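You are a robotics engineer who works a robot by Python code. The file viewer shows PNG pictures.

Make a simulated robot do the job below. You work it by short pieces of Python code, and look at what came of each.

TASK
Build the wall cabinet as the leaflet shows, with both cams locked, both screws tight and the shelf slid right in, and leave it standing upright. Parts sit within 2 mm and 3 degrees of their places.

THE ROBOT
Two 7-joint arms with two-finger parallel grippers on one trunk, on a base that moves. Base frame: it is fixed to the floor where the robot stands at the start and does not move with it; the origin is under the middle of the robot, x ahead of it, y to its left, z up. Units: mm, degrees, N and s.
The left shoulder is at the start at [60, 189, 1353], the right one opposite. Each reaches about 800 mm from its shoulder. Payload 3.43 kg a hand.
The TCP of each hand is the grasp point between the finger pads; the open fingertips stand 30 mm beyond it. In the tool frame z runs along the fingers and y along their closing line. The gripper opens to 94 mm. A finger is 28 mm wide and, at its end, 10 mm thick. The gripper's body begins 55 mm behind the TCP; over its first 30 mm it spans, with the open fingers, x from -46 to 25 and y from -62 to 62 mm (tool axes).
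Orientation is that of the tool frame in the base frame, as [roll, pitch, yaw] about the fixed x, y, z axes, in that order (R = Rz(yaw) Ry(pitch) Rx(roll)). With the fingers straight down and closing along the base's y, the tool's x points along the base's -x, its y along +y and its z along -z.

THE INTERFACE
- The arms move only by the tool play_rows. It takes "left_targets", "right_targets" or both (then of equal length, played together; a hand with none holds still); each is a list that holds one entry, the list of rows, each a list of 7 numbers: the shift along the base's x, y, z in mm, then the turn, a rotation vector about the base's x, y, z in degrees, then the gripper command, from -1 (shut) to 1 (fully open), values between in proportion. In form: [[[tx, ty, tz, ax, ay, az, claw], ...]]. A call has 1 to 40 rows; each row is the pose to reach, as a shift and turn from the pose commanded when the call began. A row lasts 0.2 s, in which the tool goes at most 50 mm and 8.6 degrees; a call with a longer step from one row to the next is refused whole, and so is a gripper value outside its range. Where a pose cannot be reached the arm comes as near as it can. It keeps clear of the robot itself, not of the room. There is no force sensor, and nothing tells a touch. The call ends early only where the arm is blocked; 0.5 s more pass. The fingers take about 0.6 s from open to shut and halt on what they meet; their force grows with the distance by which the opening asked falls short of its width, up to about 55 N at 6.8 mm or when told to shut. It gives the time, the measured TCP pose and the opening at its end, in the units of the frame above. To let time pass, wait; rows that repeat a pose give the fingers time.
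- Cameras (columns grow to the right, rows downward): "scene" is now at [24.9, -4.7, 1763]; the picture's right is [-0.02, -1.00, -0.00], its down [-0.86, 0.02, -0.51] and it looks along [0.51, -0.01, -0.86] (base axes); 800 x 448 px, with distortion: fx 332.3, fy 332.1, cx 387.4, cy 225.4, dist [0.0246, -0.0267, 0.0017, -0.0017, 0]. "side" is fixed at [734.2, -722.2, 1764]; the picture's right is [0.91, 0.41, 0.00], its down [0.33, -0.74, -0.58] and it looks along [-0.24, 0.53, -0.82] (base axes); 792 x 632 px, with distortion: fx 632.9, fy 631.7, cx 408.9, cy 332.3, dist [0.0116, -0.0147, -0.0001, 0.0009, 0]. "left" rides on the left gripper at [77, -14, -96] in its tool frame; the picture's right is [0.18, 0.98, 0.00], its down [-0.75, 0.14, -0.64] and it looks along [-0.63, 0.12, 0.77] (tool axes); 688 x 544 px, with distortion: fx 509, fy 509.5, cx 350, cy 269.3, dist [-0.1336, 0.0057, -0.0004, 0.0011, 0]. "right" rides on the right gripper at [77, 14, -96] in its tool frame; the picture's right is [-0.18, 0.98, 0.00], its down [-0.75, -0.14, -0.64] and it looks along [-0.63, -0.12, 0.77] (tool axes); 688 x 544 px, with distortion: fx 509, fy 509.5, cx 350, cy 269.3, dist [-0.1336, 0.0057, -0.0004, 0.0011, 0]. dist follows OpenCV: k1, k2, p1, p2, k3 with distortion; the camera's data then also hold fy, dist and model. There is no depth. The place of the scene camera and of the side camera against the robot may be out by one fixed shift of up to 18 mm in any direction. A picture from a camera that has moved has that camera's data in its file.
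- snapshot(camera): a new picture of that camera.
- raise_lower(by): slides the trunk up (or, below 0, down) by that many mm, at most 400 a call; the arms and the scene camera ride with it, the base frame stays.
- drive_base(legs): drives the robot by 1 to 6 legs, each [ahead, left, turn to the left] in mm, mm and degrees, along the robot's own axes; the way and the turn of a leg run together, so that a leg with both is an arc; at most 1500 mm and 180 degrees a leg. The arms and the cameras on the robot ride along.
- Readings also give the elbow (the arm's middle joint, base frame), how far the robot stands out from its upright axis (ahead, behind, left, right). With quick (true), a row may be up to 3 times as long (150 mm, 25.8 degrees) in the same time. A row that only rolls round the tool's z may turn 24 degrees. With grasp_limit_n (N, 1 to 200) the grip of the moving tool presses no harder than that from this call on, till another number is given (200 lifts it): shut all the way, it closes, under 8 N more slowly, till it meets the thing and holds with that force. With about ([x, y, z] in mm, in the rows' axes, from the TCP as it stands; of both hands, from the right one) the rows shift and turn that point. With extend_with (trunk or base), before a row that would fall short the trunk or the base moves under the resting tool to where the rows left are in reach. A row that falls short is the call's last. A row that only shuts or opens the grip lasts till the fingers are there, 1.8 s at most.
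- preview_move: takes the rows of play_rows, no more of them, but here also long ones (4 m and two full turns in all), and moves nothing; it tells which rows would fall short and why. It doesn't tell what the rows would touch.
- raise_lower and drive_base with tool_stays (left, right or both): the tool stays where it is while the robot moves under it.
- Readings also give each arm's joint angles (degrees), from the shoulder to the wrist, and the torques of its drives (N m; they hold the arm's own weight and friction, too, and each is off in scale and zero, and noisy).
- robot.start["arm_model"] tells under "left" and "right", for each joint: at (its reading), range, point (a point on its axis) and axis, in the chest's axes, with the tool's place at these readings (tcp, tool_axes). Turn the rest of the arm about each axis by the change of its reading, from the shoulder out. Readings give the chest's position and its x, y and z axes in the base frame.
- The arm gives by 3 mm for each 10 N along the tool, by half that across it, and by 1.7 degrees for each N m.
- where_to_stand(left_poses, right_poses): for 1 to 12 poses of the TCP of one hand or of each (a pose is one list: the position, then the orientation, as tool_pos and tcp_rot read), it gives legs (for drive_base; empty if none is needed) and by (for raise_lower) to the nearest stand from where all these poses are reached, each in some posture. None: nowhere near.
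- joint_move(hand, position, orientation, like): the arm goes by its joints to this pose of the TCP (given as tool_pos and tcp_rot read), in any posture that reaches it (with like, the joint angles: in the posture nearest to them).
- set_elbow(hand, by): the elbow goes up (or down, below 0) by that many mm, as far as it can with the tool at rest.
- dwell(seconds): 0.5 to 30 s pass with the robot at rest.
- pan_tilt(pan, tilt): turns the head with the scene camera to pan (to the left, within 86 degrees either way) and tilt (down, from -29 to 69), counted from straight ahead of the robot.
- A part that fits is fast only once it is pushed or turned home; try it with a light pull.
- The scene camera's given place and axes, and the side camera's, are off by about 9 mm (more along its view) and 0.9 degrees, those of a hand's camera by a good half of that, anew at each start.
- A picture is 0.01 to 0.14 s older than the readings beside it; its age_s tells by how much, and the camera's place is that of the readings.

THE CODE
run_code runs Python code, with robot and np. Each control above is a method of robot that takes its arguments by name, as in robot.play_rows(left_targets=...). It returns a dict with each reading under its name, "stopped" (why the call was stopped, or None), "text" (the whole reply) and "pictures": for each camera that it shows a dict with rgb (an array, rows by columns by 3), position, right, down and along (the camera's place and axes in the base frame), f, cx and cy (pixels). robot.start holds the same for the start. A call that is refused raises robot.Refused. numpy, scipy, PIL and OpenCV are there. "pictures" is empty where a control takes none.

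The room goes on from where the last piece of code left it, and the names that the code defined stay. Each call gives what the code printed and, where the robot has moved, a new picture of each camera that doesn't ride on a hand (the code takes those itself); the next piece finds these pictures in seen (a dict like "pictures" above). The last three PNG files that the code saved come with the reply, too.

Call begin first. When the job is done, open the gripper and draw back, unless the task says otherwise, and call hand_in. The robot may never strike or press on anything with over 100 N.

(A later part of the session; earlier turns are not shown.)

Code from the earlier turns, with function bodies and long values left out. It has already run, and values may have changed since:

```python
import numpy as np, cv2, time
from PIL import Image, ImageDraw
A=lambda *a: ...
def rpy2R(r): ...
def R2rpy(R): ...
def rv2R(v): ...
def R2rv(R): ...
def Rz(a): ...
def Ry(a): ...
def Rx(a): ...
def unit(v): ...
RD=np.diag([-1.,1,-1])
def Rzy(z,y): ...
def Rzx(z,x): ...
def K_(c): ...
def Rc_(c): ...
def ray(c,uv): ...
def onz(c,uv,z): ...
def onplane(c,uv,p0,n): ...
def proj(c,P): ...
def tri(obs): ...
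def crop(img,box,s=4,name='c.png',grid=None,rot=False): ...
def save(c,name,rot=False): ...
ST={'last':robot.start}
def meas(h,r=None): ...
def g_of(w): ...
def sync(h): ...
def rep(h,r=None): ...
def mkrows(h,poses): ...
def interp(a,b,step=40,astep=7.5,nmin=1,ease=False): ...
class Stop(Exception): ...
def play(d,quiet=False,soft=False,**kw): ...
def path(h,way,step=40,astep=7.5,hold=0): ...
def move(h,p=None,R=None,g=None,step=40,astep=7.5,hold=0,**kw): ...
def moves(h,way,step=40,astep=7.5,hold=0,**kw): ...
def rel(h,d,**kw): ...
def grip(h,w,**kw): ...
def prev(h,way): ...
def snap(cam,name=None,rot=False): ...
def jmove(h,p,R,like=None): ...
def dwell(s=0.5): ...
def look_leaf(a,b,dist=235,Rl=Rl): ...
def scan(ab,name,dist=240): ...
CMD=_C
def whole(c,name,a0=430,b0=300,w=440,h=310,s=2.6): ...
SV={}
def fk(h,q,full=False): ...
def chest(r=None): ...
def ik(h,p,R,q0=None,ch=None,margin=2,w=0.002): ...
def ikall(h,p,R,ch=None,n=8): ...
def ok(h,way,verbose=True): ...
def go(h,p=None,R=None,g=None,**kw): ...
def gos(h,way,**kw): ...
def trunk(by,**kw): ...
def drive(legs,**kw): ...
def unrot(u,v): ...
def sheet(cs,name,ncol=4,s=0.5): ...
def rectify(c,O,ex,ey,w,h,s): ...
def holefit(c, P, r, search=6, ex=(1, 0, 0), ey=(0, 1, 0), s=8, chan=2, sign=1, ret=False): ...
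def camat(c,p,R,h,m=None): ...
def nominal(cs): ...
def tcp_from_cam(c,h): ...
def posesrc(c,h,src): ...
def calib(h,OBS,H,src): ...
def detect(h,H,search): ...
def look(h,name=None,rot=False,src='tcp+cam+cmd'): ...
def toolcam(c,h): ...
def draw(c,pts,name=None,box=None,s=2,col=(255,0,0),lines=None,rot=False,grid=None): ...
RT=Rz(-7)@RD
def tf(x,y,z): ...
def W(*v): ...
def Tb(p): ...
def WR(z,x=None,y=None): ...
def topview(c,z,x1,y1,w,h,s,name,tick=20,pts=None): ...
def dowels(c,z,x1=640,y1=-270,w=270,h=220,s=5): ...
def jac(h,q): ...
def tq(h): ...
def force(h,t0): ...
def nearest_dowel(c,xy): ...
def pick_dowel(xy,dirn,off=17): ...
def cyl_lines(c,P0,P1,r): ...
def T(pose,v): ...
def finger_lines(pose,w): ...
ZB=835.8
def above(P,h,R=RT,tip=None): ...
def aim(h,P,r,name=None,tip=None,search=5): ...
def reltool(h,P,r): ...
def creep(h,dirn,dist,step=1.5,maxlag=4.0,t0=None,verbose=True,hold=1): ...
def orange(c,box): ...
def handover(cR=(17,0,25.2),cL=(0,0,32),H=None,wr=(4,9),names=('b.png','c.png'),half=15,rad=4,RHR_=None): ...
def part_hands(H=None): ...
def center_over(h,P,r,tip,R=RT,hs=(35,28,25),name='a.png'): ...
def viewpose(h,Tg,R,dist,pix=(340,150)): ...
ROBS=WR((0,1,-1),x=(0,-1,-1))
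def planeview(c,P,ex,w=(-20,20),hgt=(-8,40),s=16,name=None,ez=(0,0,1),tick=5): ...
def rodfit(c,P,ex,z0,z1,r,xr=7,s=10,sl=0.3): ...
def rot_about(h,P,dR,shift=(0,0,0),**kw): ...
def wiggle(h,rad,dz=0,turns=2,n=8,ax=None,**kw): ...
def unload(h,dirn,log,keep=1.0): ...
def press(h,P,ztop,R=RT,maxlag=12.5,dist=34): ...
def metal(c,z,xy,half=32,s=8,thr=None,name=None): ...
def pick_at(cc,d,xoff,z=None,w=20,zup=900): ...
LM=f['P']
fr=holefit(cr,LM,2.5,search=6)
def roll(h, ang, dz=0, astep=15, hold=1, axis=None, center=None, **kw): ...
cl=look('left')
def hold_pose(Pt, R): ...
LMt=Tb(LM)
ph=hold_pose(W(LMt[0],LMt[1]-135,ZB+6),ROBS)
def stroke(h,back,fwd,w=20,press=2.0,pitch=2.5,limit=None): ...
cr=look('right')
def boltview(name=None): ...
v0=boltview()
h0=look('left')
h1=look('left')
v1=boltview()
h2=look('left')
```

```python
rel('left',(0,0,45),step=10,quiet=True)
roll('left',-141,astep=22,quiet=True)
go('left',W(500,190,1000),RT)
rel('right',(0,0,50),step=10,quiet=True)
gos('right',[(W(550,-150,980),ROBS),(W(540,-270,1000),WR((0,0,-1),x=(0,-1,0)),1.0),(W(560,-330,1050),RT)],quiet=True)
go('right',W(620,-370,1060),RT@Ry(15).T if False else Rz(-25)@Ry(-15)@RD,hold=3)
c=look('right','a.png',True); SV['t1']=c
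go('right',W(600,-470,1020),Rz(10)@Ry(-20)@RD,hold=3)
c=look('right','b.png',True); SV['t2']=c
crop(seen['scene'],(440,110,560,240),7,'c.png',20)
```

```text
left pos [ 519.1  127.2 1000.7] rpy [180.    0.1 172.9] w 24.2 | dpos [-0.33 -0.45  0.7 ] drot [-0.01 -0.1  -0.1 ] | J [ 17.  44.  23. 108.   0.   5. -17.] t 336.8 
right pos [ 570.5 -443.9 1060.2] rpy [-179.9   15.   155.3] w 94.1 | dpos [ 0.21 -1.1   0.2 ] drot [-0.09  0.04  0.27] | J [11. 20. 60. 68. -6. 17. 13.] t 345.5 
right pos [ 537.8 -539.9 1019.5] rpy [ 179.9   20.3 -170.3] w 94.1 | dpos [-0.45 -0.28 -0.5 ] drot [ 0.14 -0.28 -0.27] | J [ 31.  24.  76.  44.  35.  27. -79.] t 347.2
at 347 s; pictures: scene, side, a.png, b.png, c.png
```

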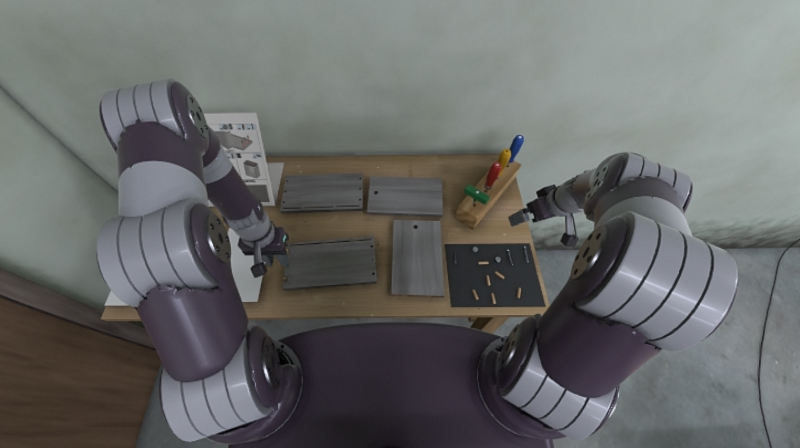

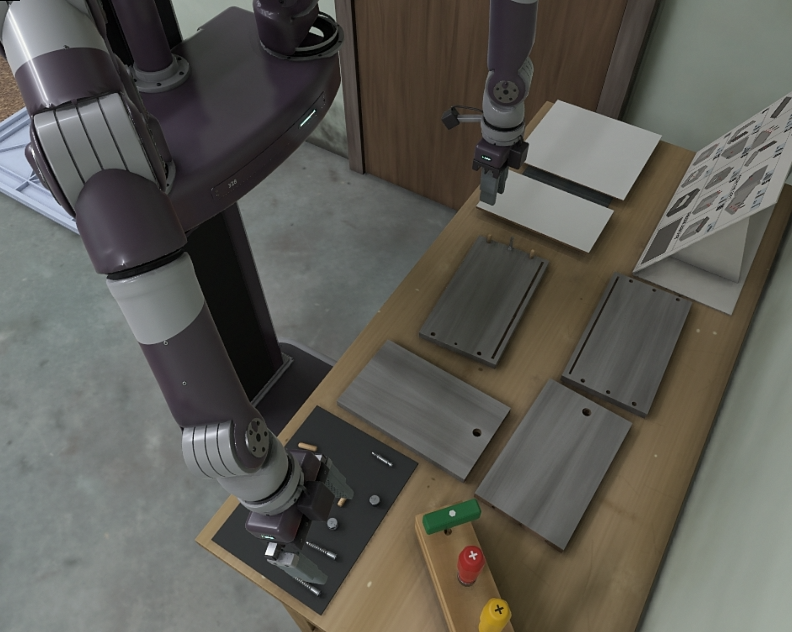

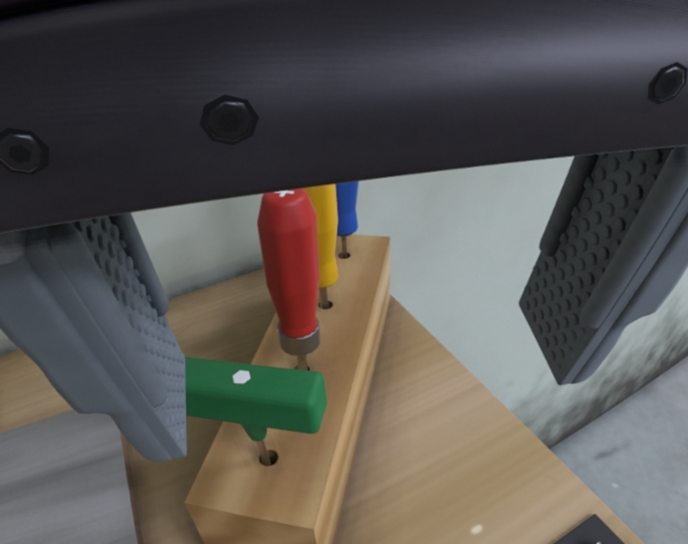

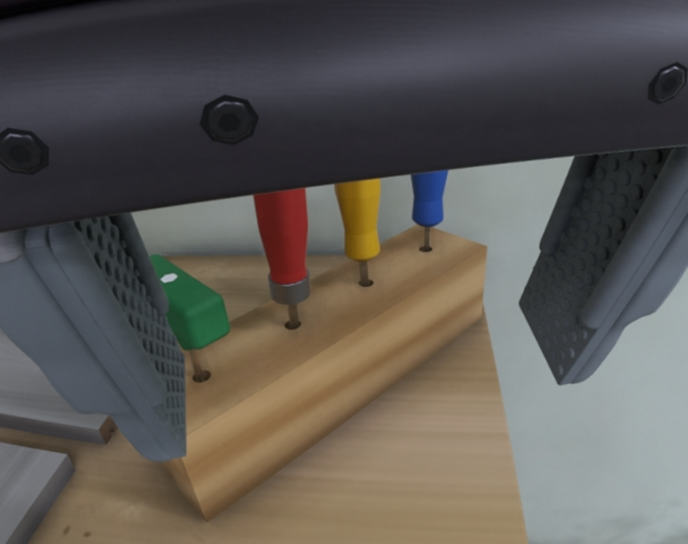

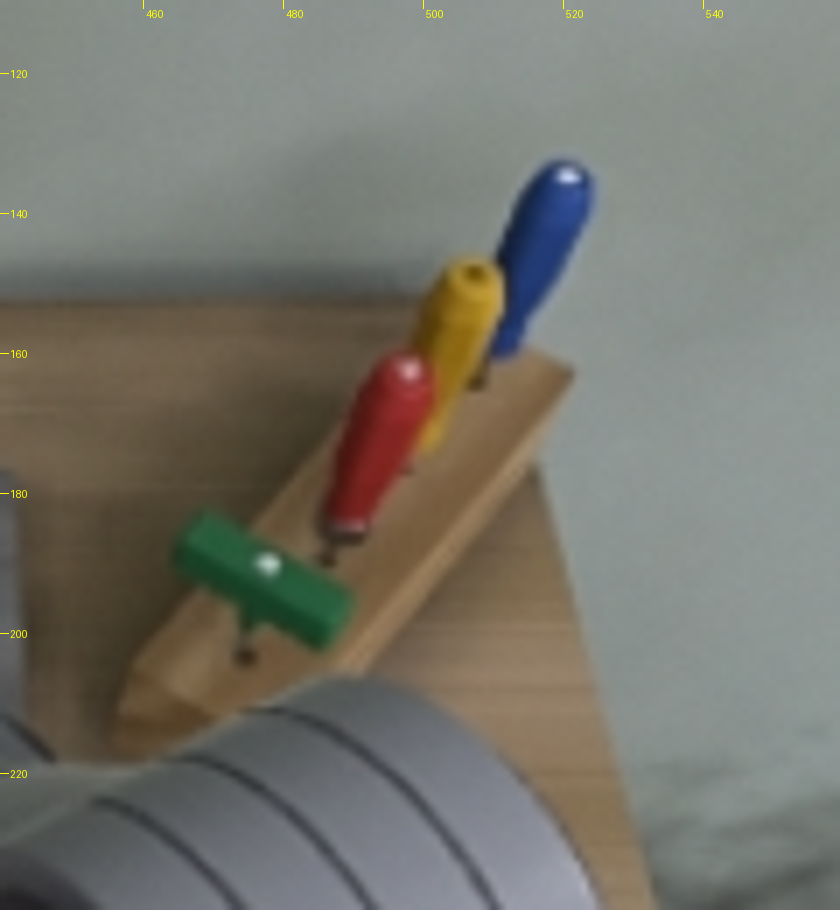

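```python
t1,t2=SV['t1'],SV['t2']
RK={}
for k,a,b_ in [('gh',(268,458),(201,376)),('yh',(326,304),(366,283)),('bh',(344,255),(426,249)),('gt',(241,377),(168,278)),('rh',(304,372),(292,324))]:
    P_,e=tri([(t1,unrot(*a)),(t2,unrot(*b_))]); RK[k]=P_; print(k,Tb(P_),e)
print('rh',Tb(onz(t2,unrot(292,324),RK['gh'][2])))
P_,e=tri([(t1,unrot(286,194)),(seen['side'],(473,555))]); print('red top',Tb(P_),e)
P_,e=tri([(t1,unrot(241,377)),(seen['side'],(452,513))]); print('green top',Tb(P_),e)
go('right',W(480,-330,1000),RT,quiet=True)
go('left',W(400,100,900),RT,g=1)
go('left',W(340,60,840),RT,step=20,hold=2)
c1=look('left','a.png',True)
go('left',W(340,-20,880),RT,step=20,hold=2)
c2=look('left','b.png',True)
```

```text
gh [ 716.85 -359.58  890.4 ] [0.21, 0.21]
yh [ 819.06 -447.21  892.18] [0.03, 0.03]
bh [ 871.59 -491.01  891.87] [0.29, 0.29]
gt [ 717.37 -355.59  956.08] [0.02, 0.02]
rh [ 764.37 -403.9   893.44] [1.04, 1.04]
rh [ 770.16 -402.83  890.4 ]
red top [ 769.21 -406.63 1014.63] [0.73, 0.73]
green top [ 717.45 -355.48  956.12] [0.14, 0.14]
left pos [409.2  50.8 900.9] rpy [180.    0.2 173.1] w 94.2 | dpos [-0.01  0.29  0.9 ] drot [-0.02 -0.2   0.1 ] | J [  1.  56.  39. 108.   0. -24.  -1.] t 350.2 
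left pos [345.4  18.4 840.9] rpy [-179.9    0.2  173.1] w 94.2 | dpos [0.62 0.28 0.9 ] drot [-0.12 -0.19  0.1 ] | J [-13.  71.  42. 102.   0. -35.  13.] t 352.4 
left pos [335.  -61.  880.6] rpy [180.    0.2 173.1] w 94.2 | dpos [-0.03  0.29  0.6 ] drot [-0.02 -0.2   0.1 ] | J [-37.  62.  39. 108.   0. -29.  37.] t 354.2
at 354 s; pictures: scene, side, a.png, b.png
```

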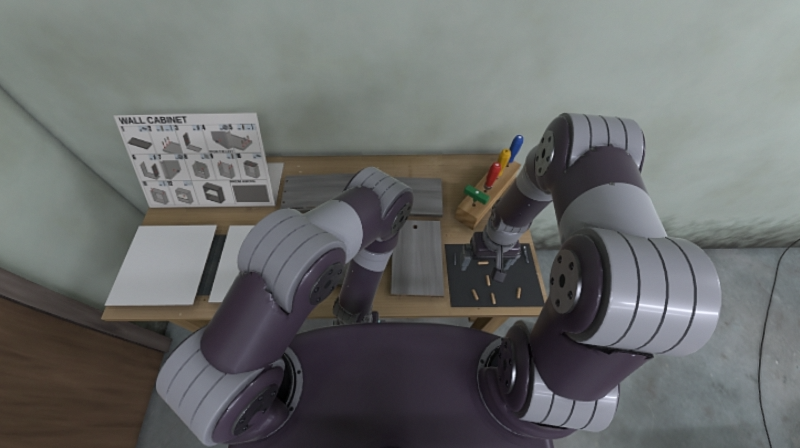

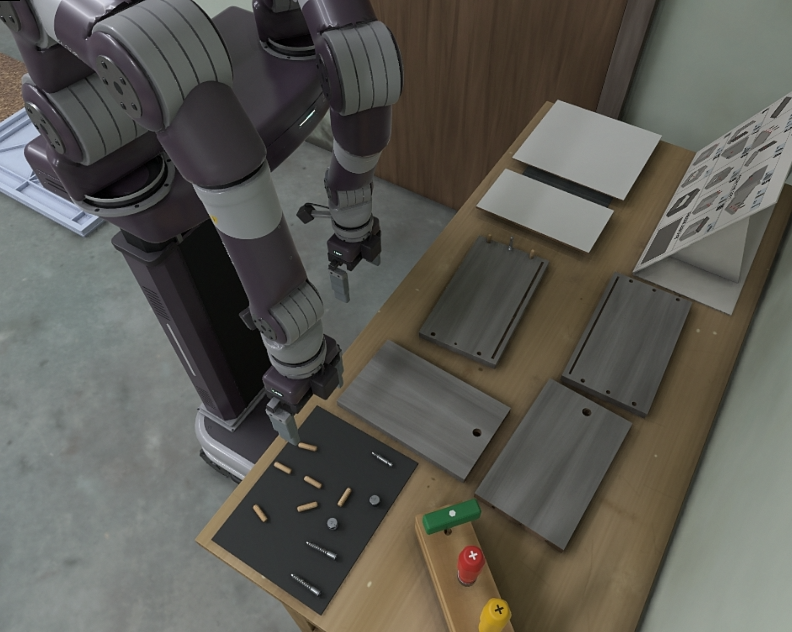

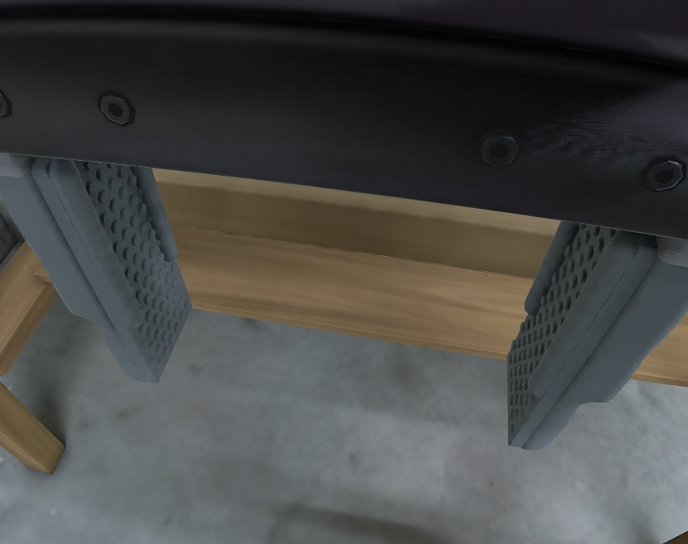

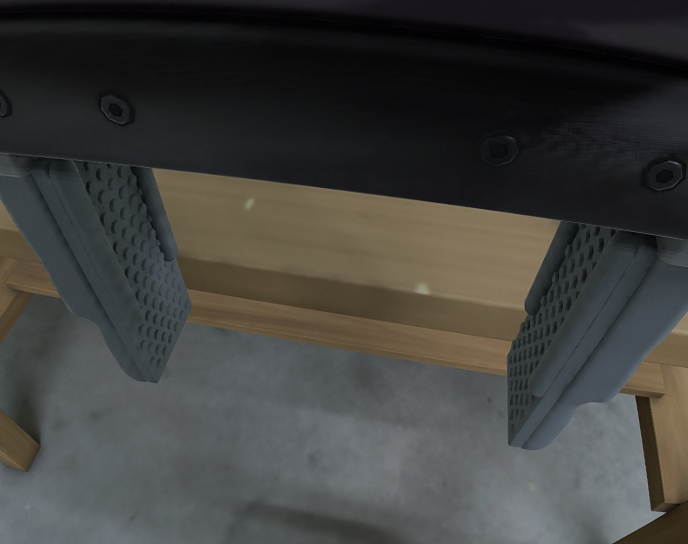

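```python
gos('left',[(W(350,0,940),RT),(W(460,120,1040),RT)],quiet=True)
go('right',W(480,-330,1085),RT,quiet=True)
drive([[140,0,0]])
RRK=WR((0,0,-1),x=(-0.76,0.65,0))
go('right',W(769-8,-405+7,1070),RRK,g=g_of(60),hold=5)
ca=look('right','a.png',True)
go('right',W(769-12,-405-5,1070),Rz(60)@RRK,hold=5)
cb=look('right','b.png',True)
```

```text
base [253.4, -125.4, -7.3] chest [254.9, -125.7, 1328.1] None []
right pos [ 706.8 -487.2 1069.7] rpy [-180.    -0.2  132.4] w 59.9 | dpos [-0.02  0.58 -0.3 ] drot [ 0.15  0.13 -0.06] | J [15. 33. 45. 62.  0. 40. 26.] t 361.8 
right pos [ 702.  -498.7 1069.7] rpy [ 180.     0.  -167.6] w 59.9 | dpos [ 0.61  0.5  -0.3 ] drot [ 0.    0.   -0.06] | J [ 16.  33.  44.  63.   0.  40. -36.] t 364.5
at 365 s; pictures: scene, side, a.png, b.png
```

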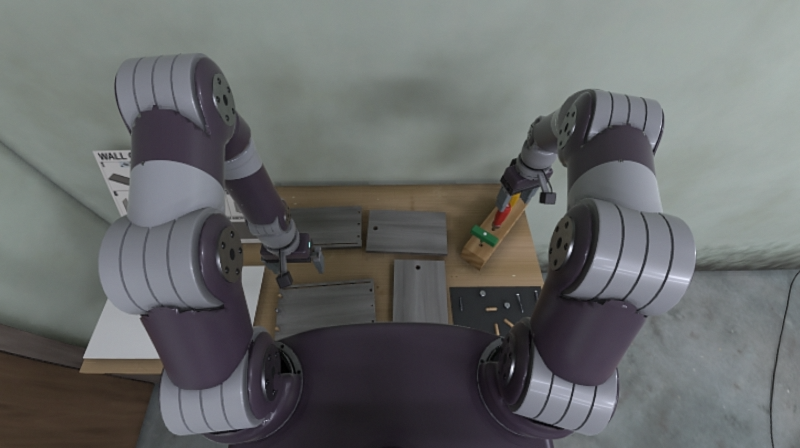

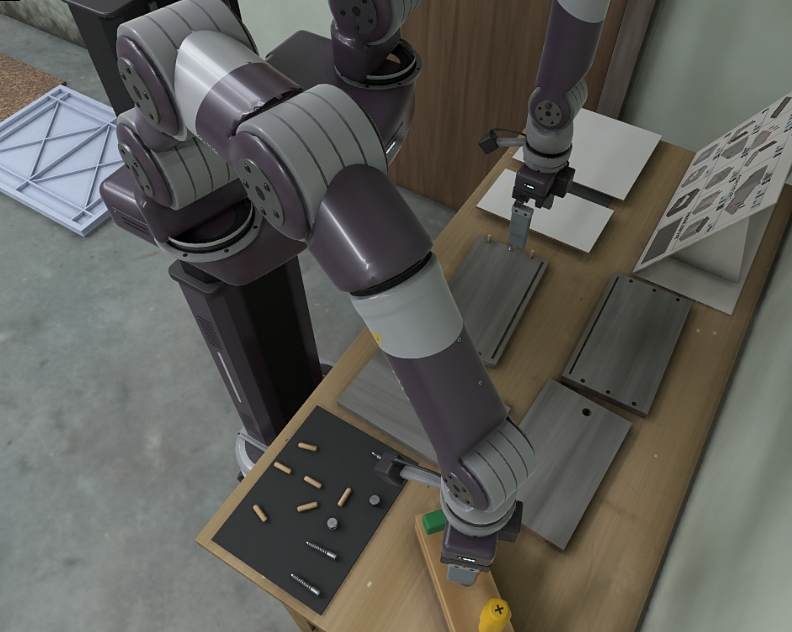

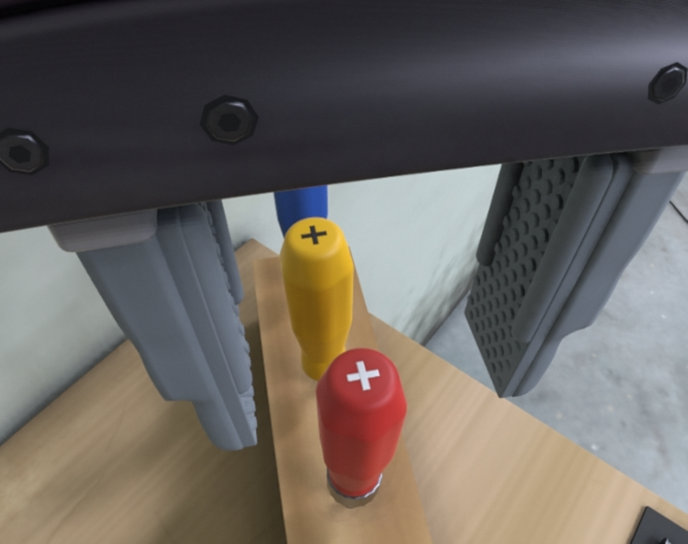

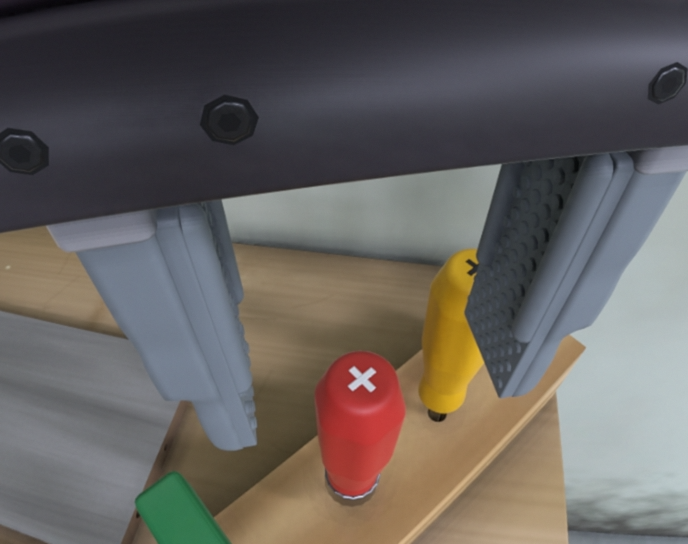

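```python
Pt,e=tri([(ca,unrot(363,375.5)),(cb,unrot(362,379.5))]); print('top',Tb(Pt),e)
crop(ca,(280,25,390,205),5,'a.png',rot=True)
planeview(SV['t2'],W(768,-403,891),W(0.1,-1,0),w=(-30,30),hgt=(-10,100),s=8,name='b.png',tick=10);
for nm,c_,uv in [('t2 shaft at hole',SV['t2'],(294,322)),('t2 collar',SV['t2'],(290,292))]:
    print(nm,Tb(onplane(c_,unrot(*uv),Pt,W(1,0.1,0))))
for c_,uv in ((ca,(355,484)),(cb,(352,483))):
    print([Tb(onz(c_,unrot(*uv),z)) for z in (915,920,925)])
print(tri([(ca,unrot(355,484)),(cb,unrot(352,483))]))
```

```text
top [ 770.01 -407.41 1015.3 ] [0.06, 0.06]
t2 shaft at hole [ 769.71 -404.46  892.35]
t2 collar [ 769.71 -404.46  915.21]
[array([ 767.89, -405.01,  915.  ]), array([ 767.05, -403.72,  920.  ]), array([ 766.21, -402.42,  925.  ])]
[array([ 768.6 , -406.58,  915.  ]), array([ 767.04, -406.69,  920.  ]), array([ 765.49, -406.8 ,  925.  ])]
(array([ 713.8 , -496.91,  911.63]), [0.65, 0.65])
at 365 s; pictures: a.png, b.png
```

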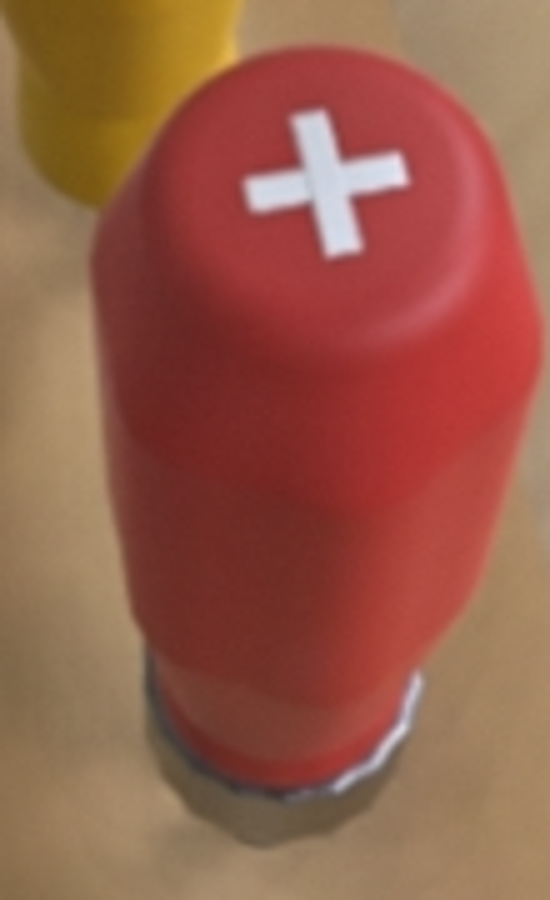

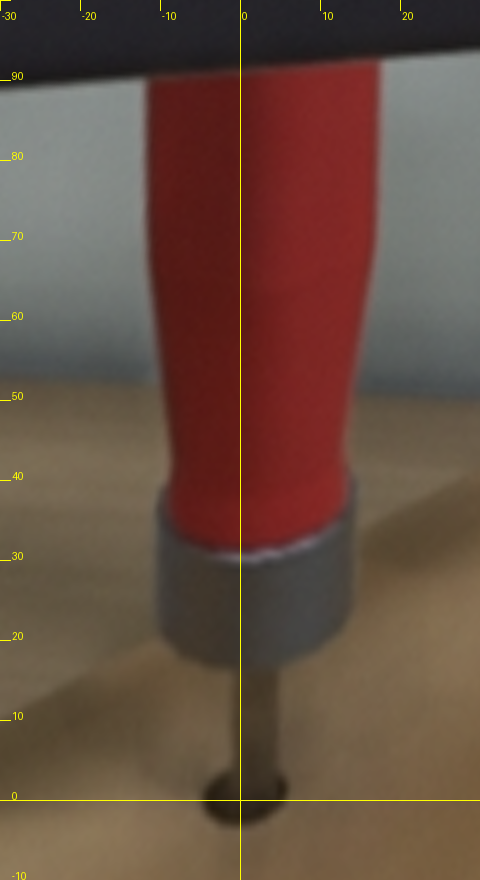

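```python
RRED=WR((-1.0,1.2,-104),x=(-0.76,0.65,0)); PRED=W(769.7,-407.0,982)
move('right',PRED+A(0,0,75),RRED,g=g_of(50),hold=3)
move('right',PRED,RRED,step=12,hold=4)
c=look('right','a.png')
grip('right',0)
t0=tq('right')
move('right',PRED+A(0,0,20),step=7,quiet=True); print(force('right',t0))
move('right',PRED+A(0,0,95),step=12,hold=2)
c=look('right','b.png')
```

```text
right pos [ 715.6 -497.6 1056.5] rpy [-179.8   -0.8  132.7] w 49.8 | dpos [ 1.24  0.17 -0.5 ] drot [-0.27  0.22  0.24] | J [16. 39. 41. 60.  0. 41. 24.] t 367.0 
right pos [ 715.1 -496.6  981.3] rpy [-180.    -0.8  132.8] w 49.8 | dpos [ 0.74  1.17 -0.7 ] drot [-0.13  0.07  0.34] | J [16. 50. 41. 54.  0. 36. 24.] t 369.3 
right pos [ 714.2 -496.7  982.2] rpy [179.8  -0.8 132.3] w 26.9 | dpos [-0.16  1.07  0.2 ] drot [ 0.   -0.07 -0.16] | J [16. 50. 41. 54.  1. 35. 24.] t 370.3 
[-0.13  0.26 -0.38]
right pos [ 714.8 -497.2 1077.6] rpy [179.8  -0.7 132.2] w 26.7 | dpos [0.44 0.57 0.6 ] drot [-0.07 -0.14 -0.26] | J [16. 36. 40. 62.  1. 42. 24.] t 373.5
at 374 s; pictures: scene, side, a.png, b.png
```

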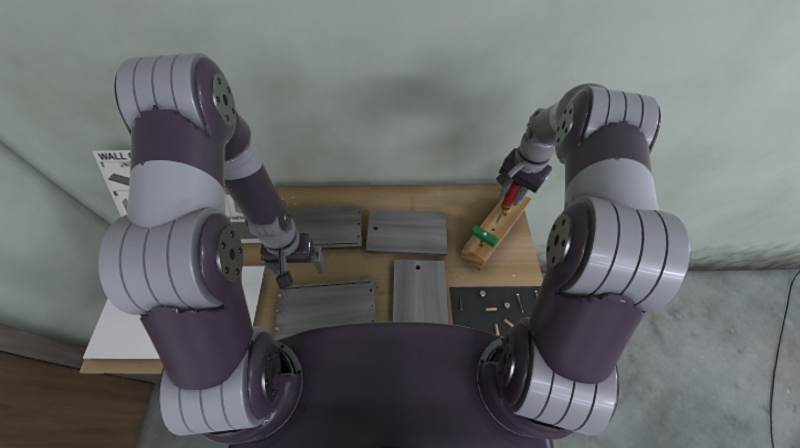

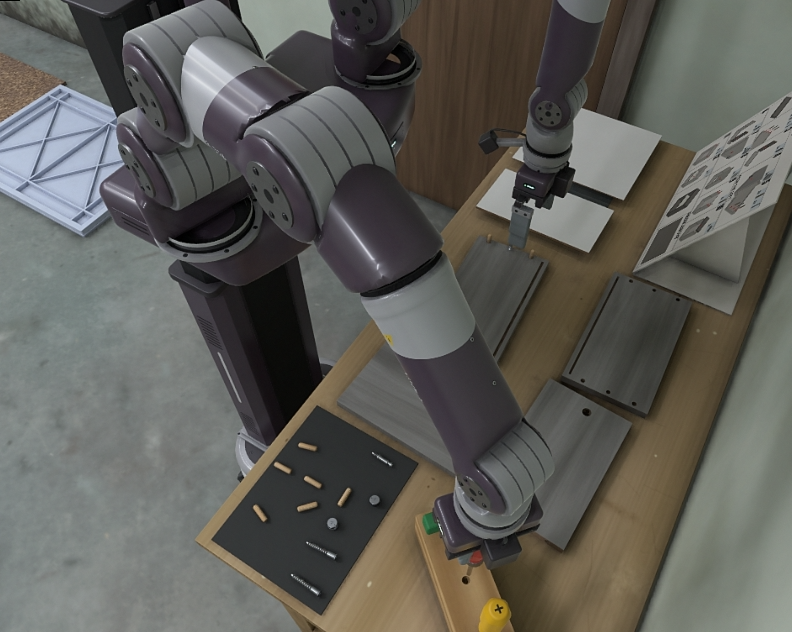

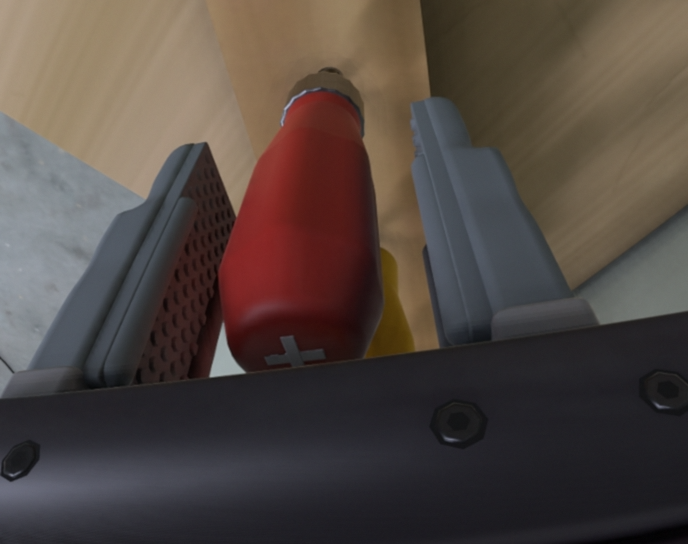

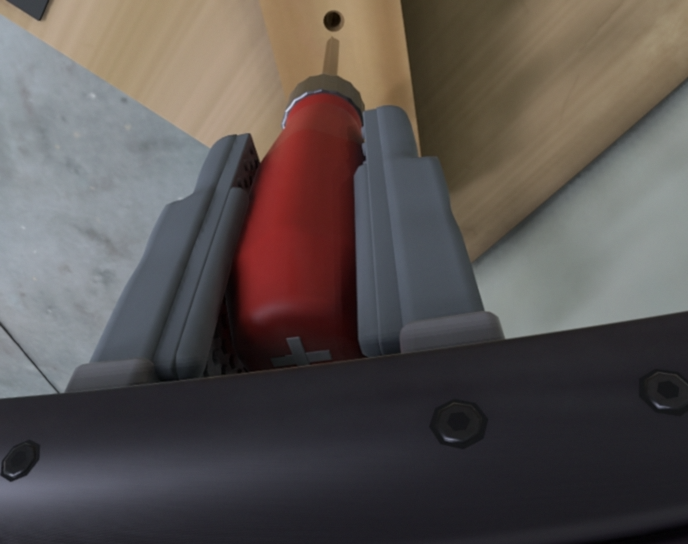

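```python
gos('right',[(W(700,-300,1110),RRED),(W(640,-200,1080),RT)],quiet=True)
drive([[-110,130,0.3]])
print(Tb(A(*ST['last']['robot x, y, heading'][:2],0)),Tb(CMD['left'][0]),Tb(CMD['right'][0]))
a=np.radians(40); RLO=WR((0,-np.sin(a),-np.cos(a)),x=(0,np.cos(a),-np.sin(a)))
print(ikall('left',hold_pose(W(490,200,ZB),RLO),RLO))
print(ikall('right',W(548,209,1025),RT))
```

```text
base [152.8, 18.5, -6.7] chest [159.5, 20.6, 1324.9] None []
[149.41  36.98   0.  ] [ 487.96  254.16 1040.2 ] [ 529.4   -65.27 1080.7 ]
[(0.0, array([ 21.,  82.,  14.,  94., -99., -37., -16.])), (0.0, array([  21.,   78.,   22.,   89., -101.,  -37.,  -14.])), (0.0, array([ 21.,  87.,   3., 101.,  82.,  37., 162.])), (0.0, array([ 21.,  83.,  11.,  96.,  81.,  37., 164.])), (0.0, array([ 21.,  72.,  34.,  81.,  76.,  38., 170.])), (0.0, array([ 21.,  87.,   4., 100., -98., -37., -18.])), (0.0, array([ 21.,  84.,  10.,  97., -99., -37., -17.])), (0.0, array([  21.,   70.,   39.,   77., -105.,  -38.,   -8.]))]
[(0.0, array([-47.,  49.,  35.,  54.,   0.,  41.,  47.])), (0.0, array([-47.,  65.,  -1.,  80.,   0.,  35.,  47.])), (0.0, array([-47.,  65.,   0.,  80.,   0.,  35.,  47.])), (0.0, array([-47.,  63.,   3.,  78.,   0.,  36.,  47.])), (0.0, array([-47.,  54.,  22.,  65.,   0.,  38.,  47.])), (52.1, array([ -43.,   66.,  -12.,  106., -127.,  -10.,  170.])), (92.3, array([ 127.,  153.,   93.,   42.,   -9.,  -87., -128.])), (195.1, array([ -47.,  116.,  -24.,    4.,  162., -103.,  170.]))]
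at 378 s; pictures: scene, side
```

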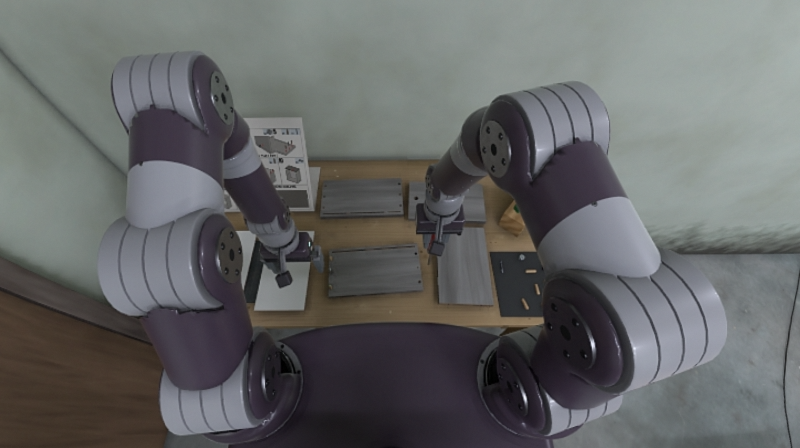

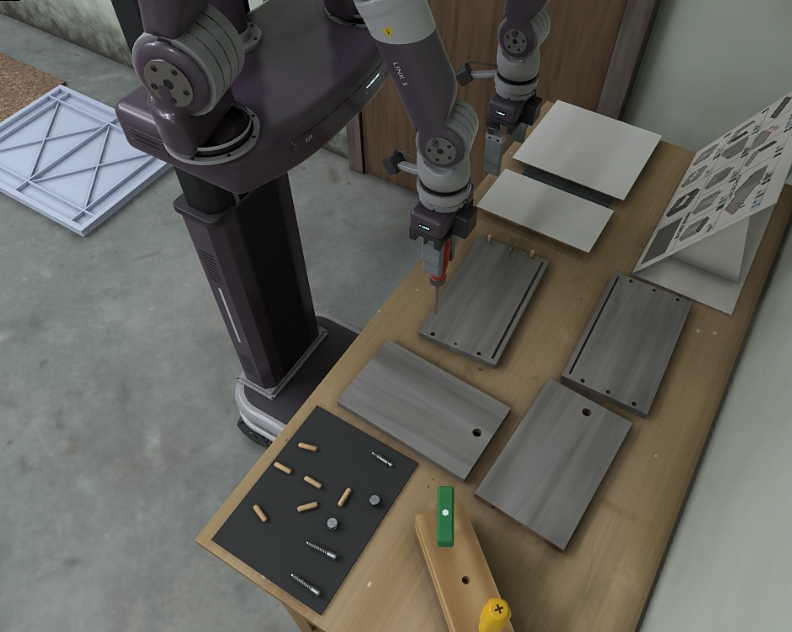

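```python
dwell(2); sync('left'); sync('right')
jmove('left',W(500,290,980),RLO,like=(25,60,30,90,-100,-40,-15))
go('right',W(520,150,1100),RT,hold=3)
tipw=T(CMD['right'],(0,0,150)); 
pv=viewpose('left',tipw+A(0,0,15),RLO,215,(350,150)); print(Tb(pv))
go('left',pv,RLO,g=1,hold=5)
TV=[]
for yaw in (0,90):
    go('right',None,Rz(yaw)@RT,hold=5,astep=8)
    cl=look('left'); cr=look('right'); TV.append((cl,cr))
    planeview(cl,T(cr['pose'],(0,0,150)),W(-1,0,0),w=(-15,15),hgt=(-15,45),s=16,name='a.png' if yaw==0 else 'b.png');
crop(cr,(290,10,380,100),8,'c.png',10)
```

```text
left pos [532.4 226.3 980. ] rpy [-179.9   40.    83.2] w 94.2 | dpos [ 0.78 -0.6   0.  ] drot [0.01 0.08 0.14] | J [  34.   66.    3.  110. -125.  -40.    2.] t 383.2 
right pos [ 533.6   84.8 1099.5] rpy [-180.    -0.1  173.2] w 26.7 | dpos [-0.8  -0.71 -0.5 ] drot [0.01 0.1  0.2 ] | J [-44.  24.  44.  72.   0.  40.  44.] t 386.0 
[ 515.77  232.31 1021.39]
left pos [ 540.2  167.6 1020.9] rpy [-179.7   40.    83.2] w 94.2 | dpos [-0.04 -0.13 -0.49] drot [0.03 0.23 0.01] | J [  24.   57.    5.  117. -116.  -40.    2.] t 387.7 
right pos [ 533.6   84.8 1099.6] rpy [-180.    -0.1  173.2] w 26.7 | dpos [-0.8  -0.71 -0.4 ] drot [0.01 0.1  0.2 ] | J [-44.  24.  44.  72.  -0.  40.  45.] t 388.9 
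right pos [ 533.4   85.5 1100.1] rpy [-179.9   -0.1  -97.2] w 26.7 | dpos [-1.   -0.01  0.1 ] drot [-0.11 -0.09 -0.2 ] | J [-44.  24.  43.  73.  -0.  40. -45.] t 392.4
at 392 s; pictures: scene, side, a.png, b.png, c.png
```

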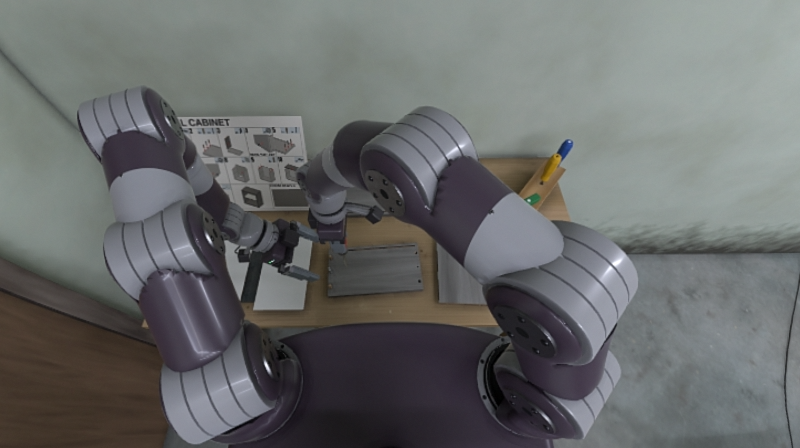

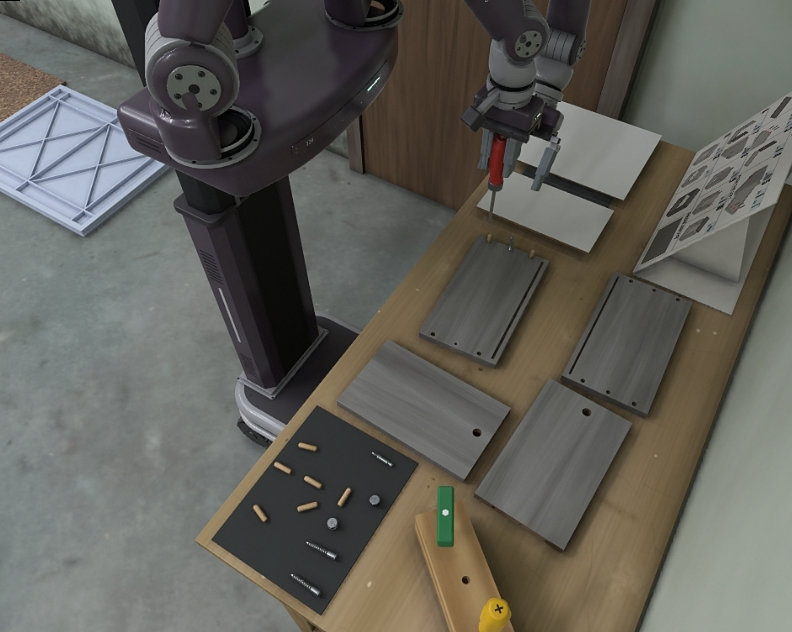

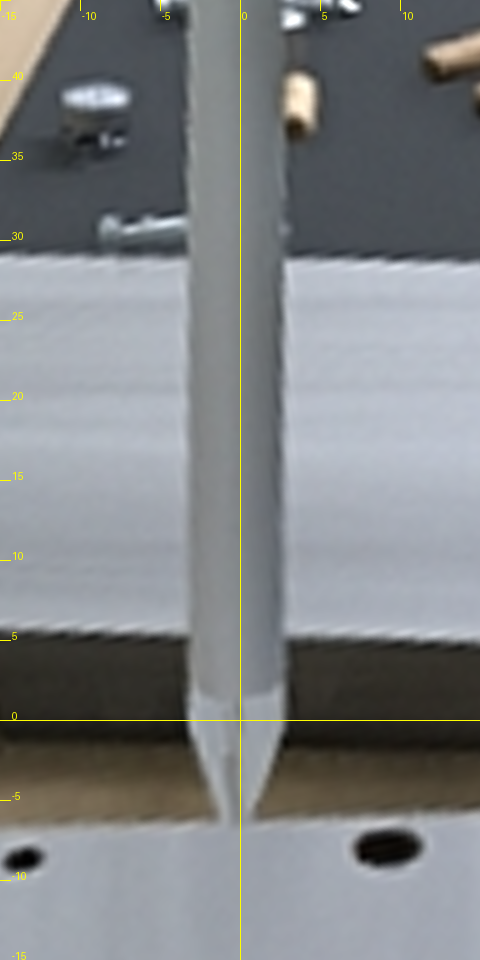

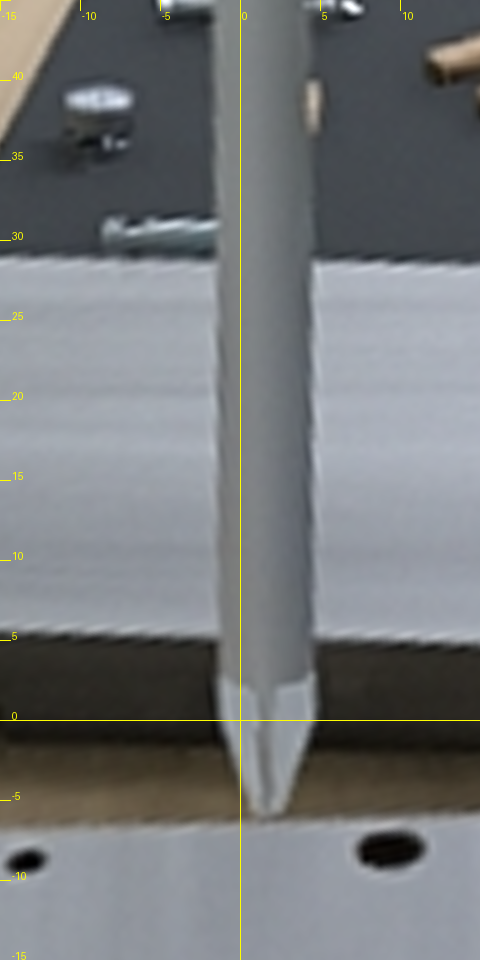

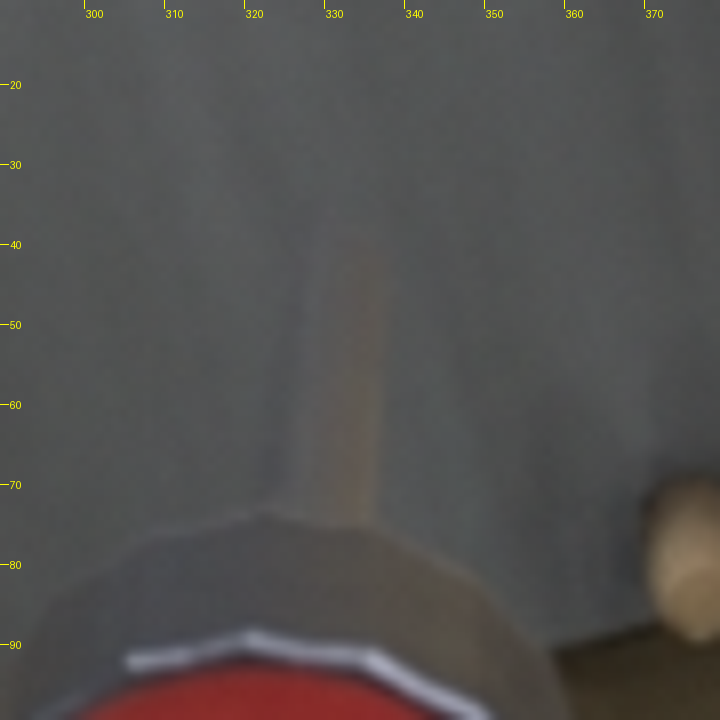

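```python
for yaw in (180,-90):
    if yaw==180: roll('right',-90,quiet=True,hold=6)
    else: roll('right',270,quiet=True,hold=6)
    TV.append((look('left'),look('right')))
offs=[]
for (cl,cr),yaw in zip(TV,(0,90,180,-90)):
    P0=W(520,150,1100-150)
    c2=camat(cl['raw'],*TV[0][0]['pose'],'left')
    x,an,zm=rodfit(c2,P0,W(-1,0,0),3,28,3,xr=5,sl=0.05); offs.append(x); print(yaw,x,an)
TIPD=A((offs[0]-offs[2])/2,(offs[1]-offs[3])/2,156.5); print(TIPD)
roll('right',-90,quiet=True)
HEAD=LM+W(-2,0,35.5)
go('left',W(500,300,960),RLO,quiet=True)
go('right',above(HEAD,30,RT,TIPD)+W(-15,0,0),RT,hold=5)
cr=look('right'); topview(cr,HEAD[2],Tb(HEAD)[0]+12,Tb(HEAD)[1]+12,24,24,30,'a.png',tick=2)
pv=viewpose('left',HEAD,RLO,200,(350,150)); print(Tb(pv))
go('left',pv,RLO,hold=5)
cl=look('left'); topview(cl,HEAD[2],Tb(HEAD)[0]+12,Tb(HEAD)[1]+12,24,24,30,'b.png',tick=2); save(cl,'c.png',True)
```

```text
0 0.09999999999998188 3.975693351829396e-16
90 1.6999999999999762 3.975693351829396e-16
180 2.299999999999974 3.975693351829396e-16
-90 0.29999999999998117 3.975693351829396e-16
[ -1.1   0.7 156.5]
right pos [ 549.9  142.1 1057.3] rpy [-179.9   -0.1  172.7] w 26.7 | dpos [-1.28 -0.82 -0.5 ] drot [-0.09  0.11 -0.3 ] | J [-49.  41.  34.  62.   0.  42.  49.] t 404.7 
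[542.67 278.24 921.92]
left pos [571.4 209.  922.4] rpy [-179.8   39.9   83.2] w 94.2 | dpos [-1.13 -1.04  0.48] drot [0.12 0.14 0.07] | J [  29.   76.    3.   96. -124.  -42.    6.] t 406.3
at 406 s; pictures: scene, side, a.png, b.png, c.png
```

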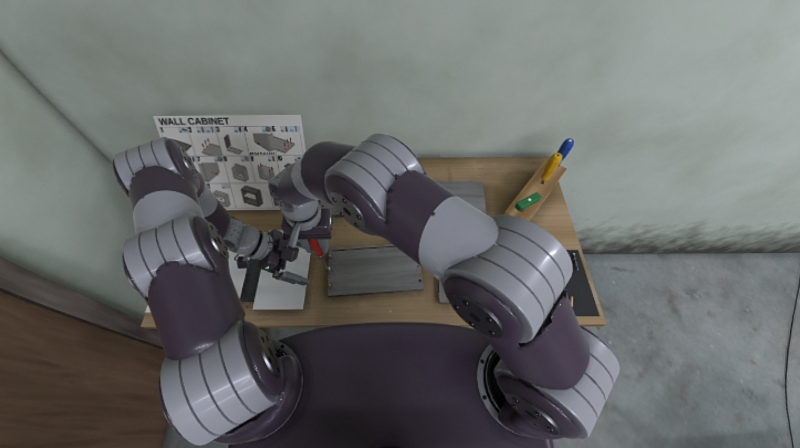

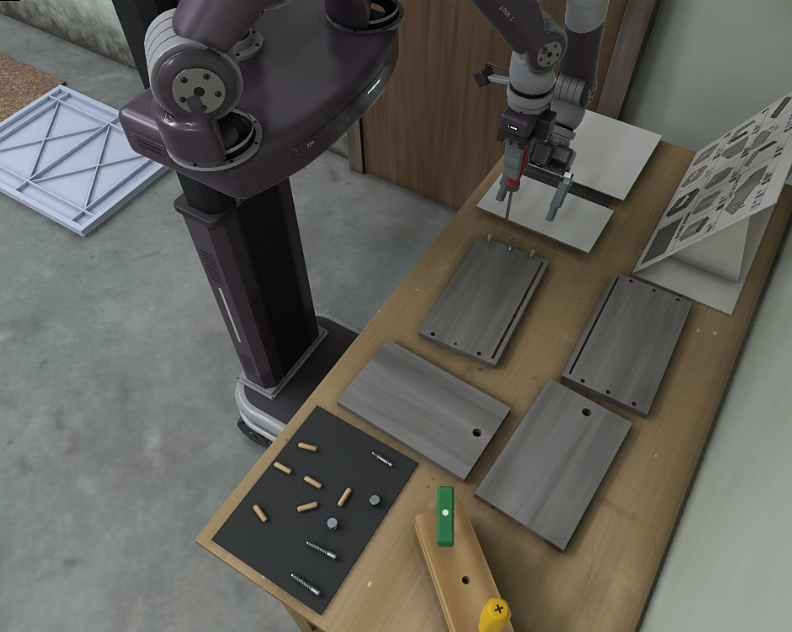

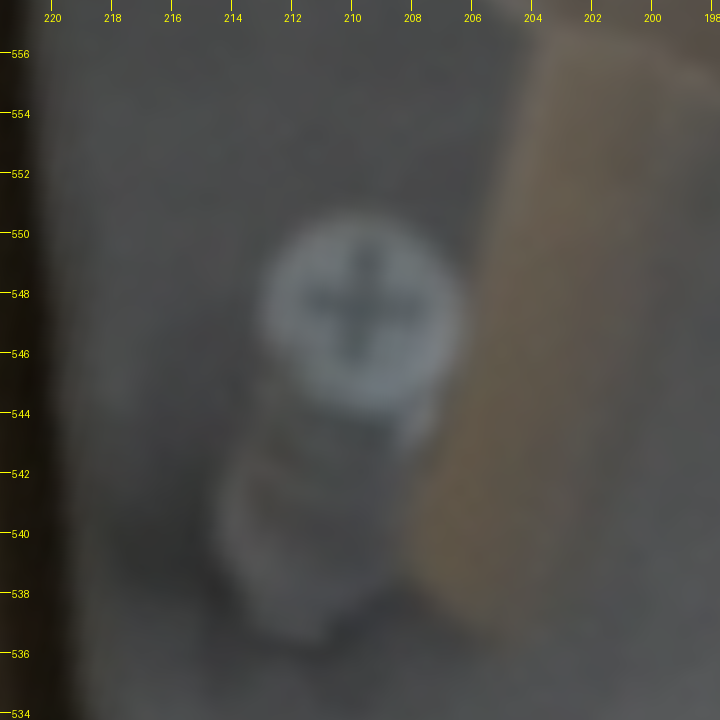

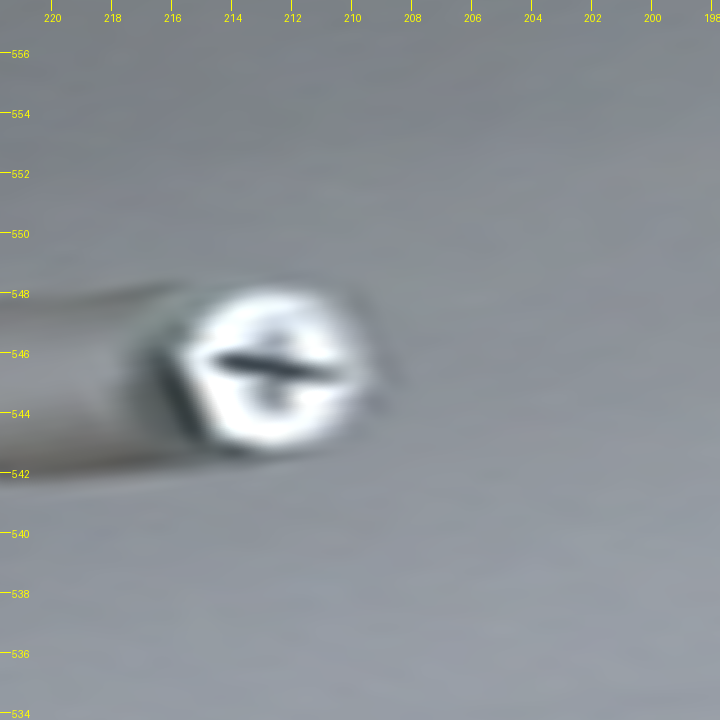

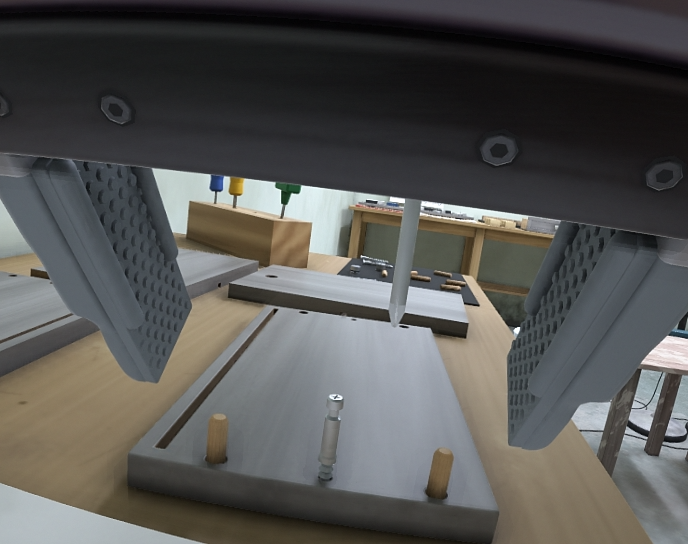

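```python
HEAD=W(546.5,209.8,870.3)
roll('right',-172,quiet=True)
Rd=Rz(172)@RT
move('right',above(HEAD,5,Rd,TIPD),Rd,step=8,hold=8)
def check_tip(P,nl='a.png',nr='b.png'):
    cl=look('left'); cr=look('right')
    planeview(cl,P,W(-1,0,0),w=(-12,12),hgt=(-38,22),s=14,name=nl)
    draw(cr,[T(cr['pose'],TIPD)],nr,(305,5,365,65),12,grid=10)
    return cl,cr
cl,cr=check_tip(HEAD)
```

```text
right pos [ 567.   141.5 1032.8] rpy [-180.     0.2  -15. ] w 26.7 | dpos [-2.24 -0.53  1.  ] drot [ 0.05  0.19 -0.  ] | J [ -47.   48.   32.   59.    0.   42. -125.] t 412.1
at 412 s; pictures: scene, side, a.png, b.png
```

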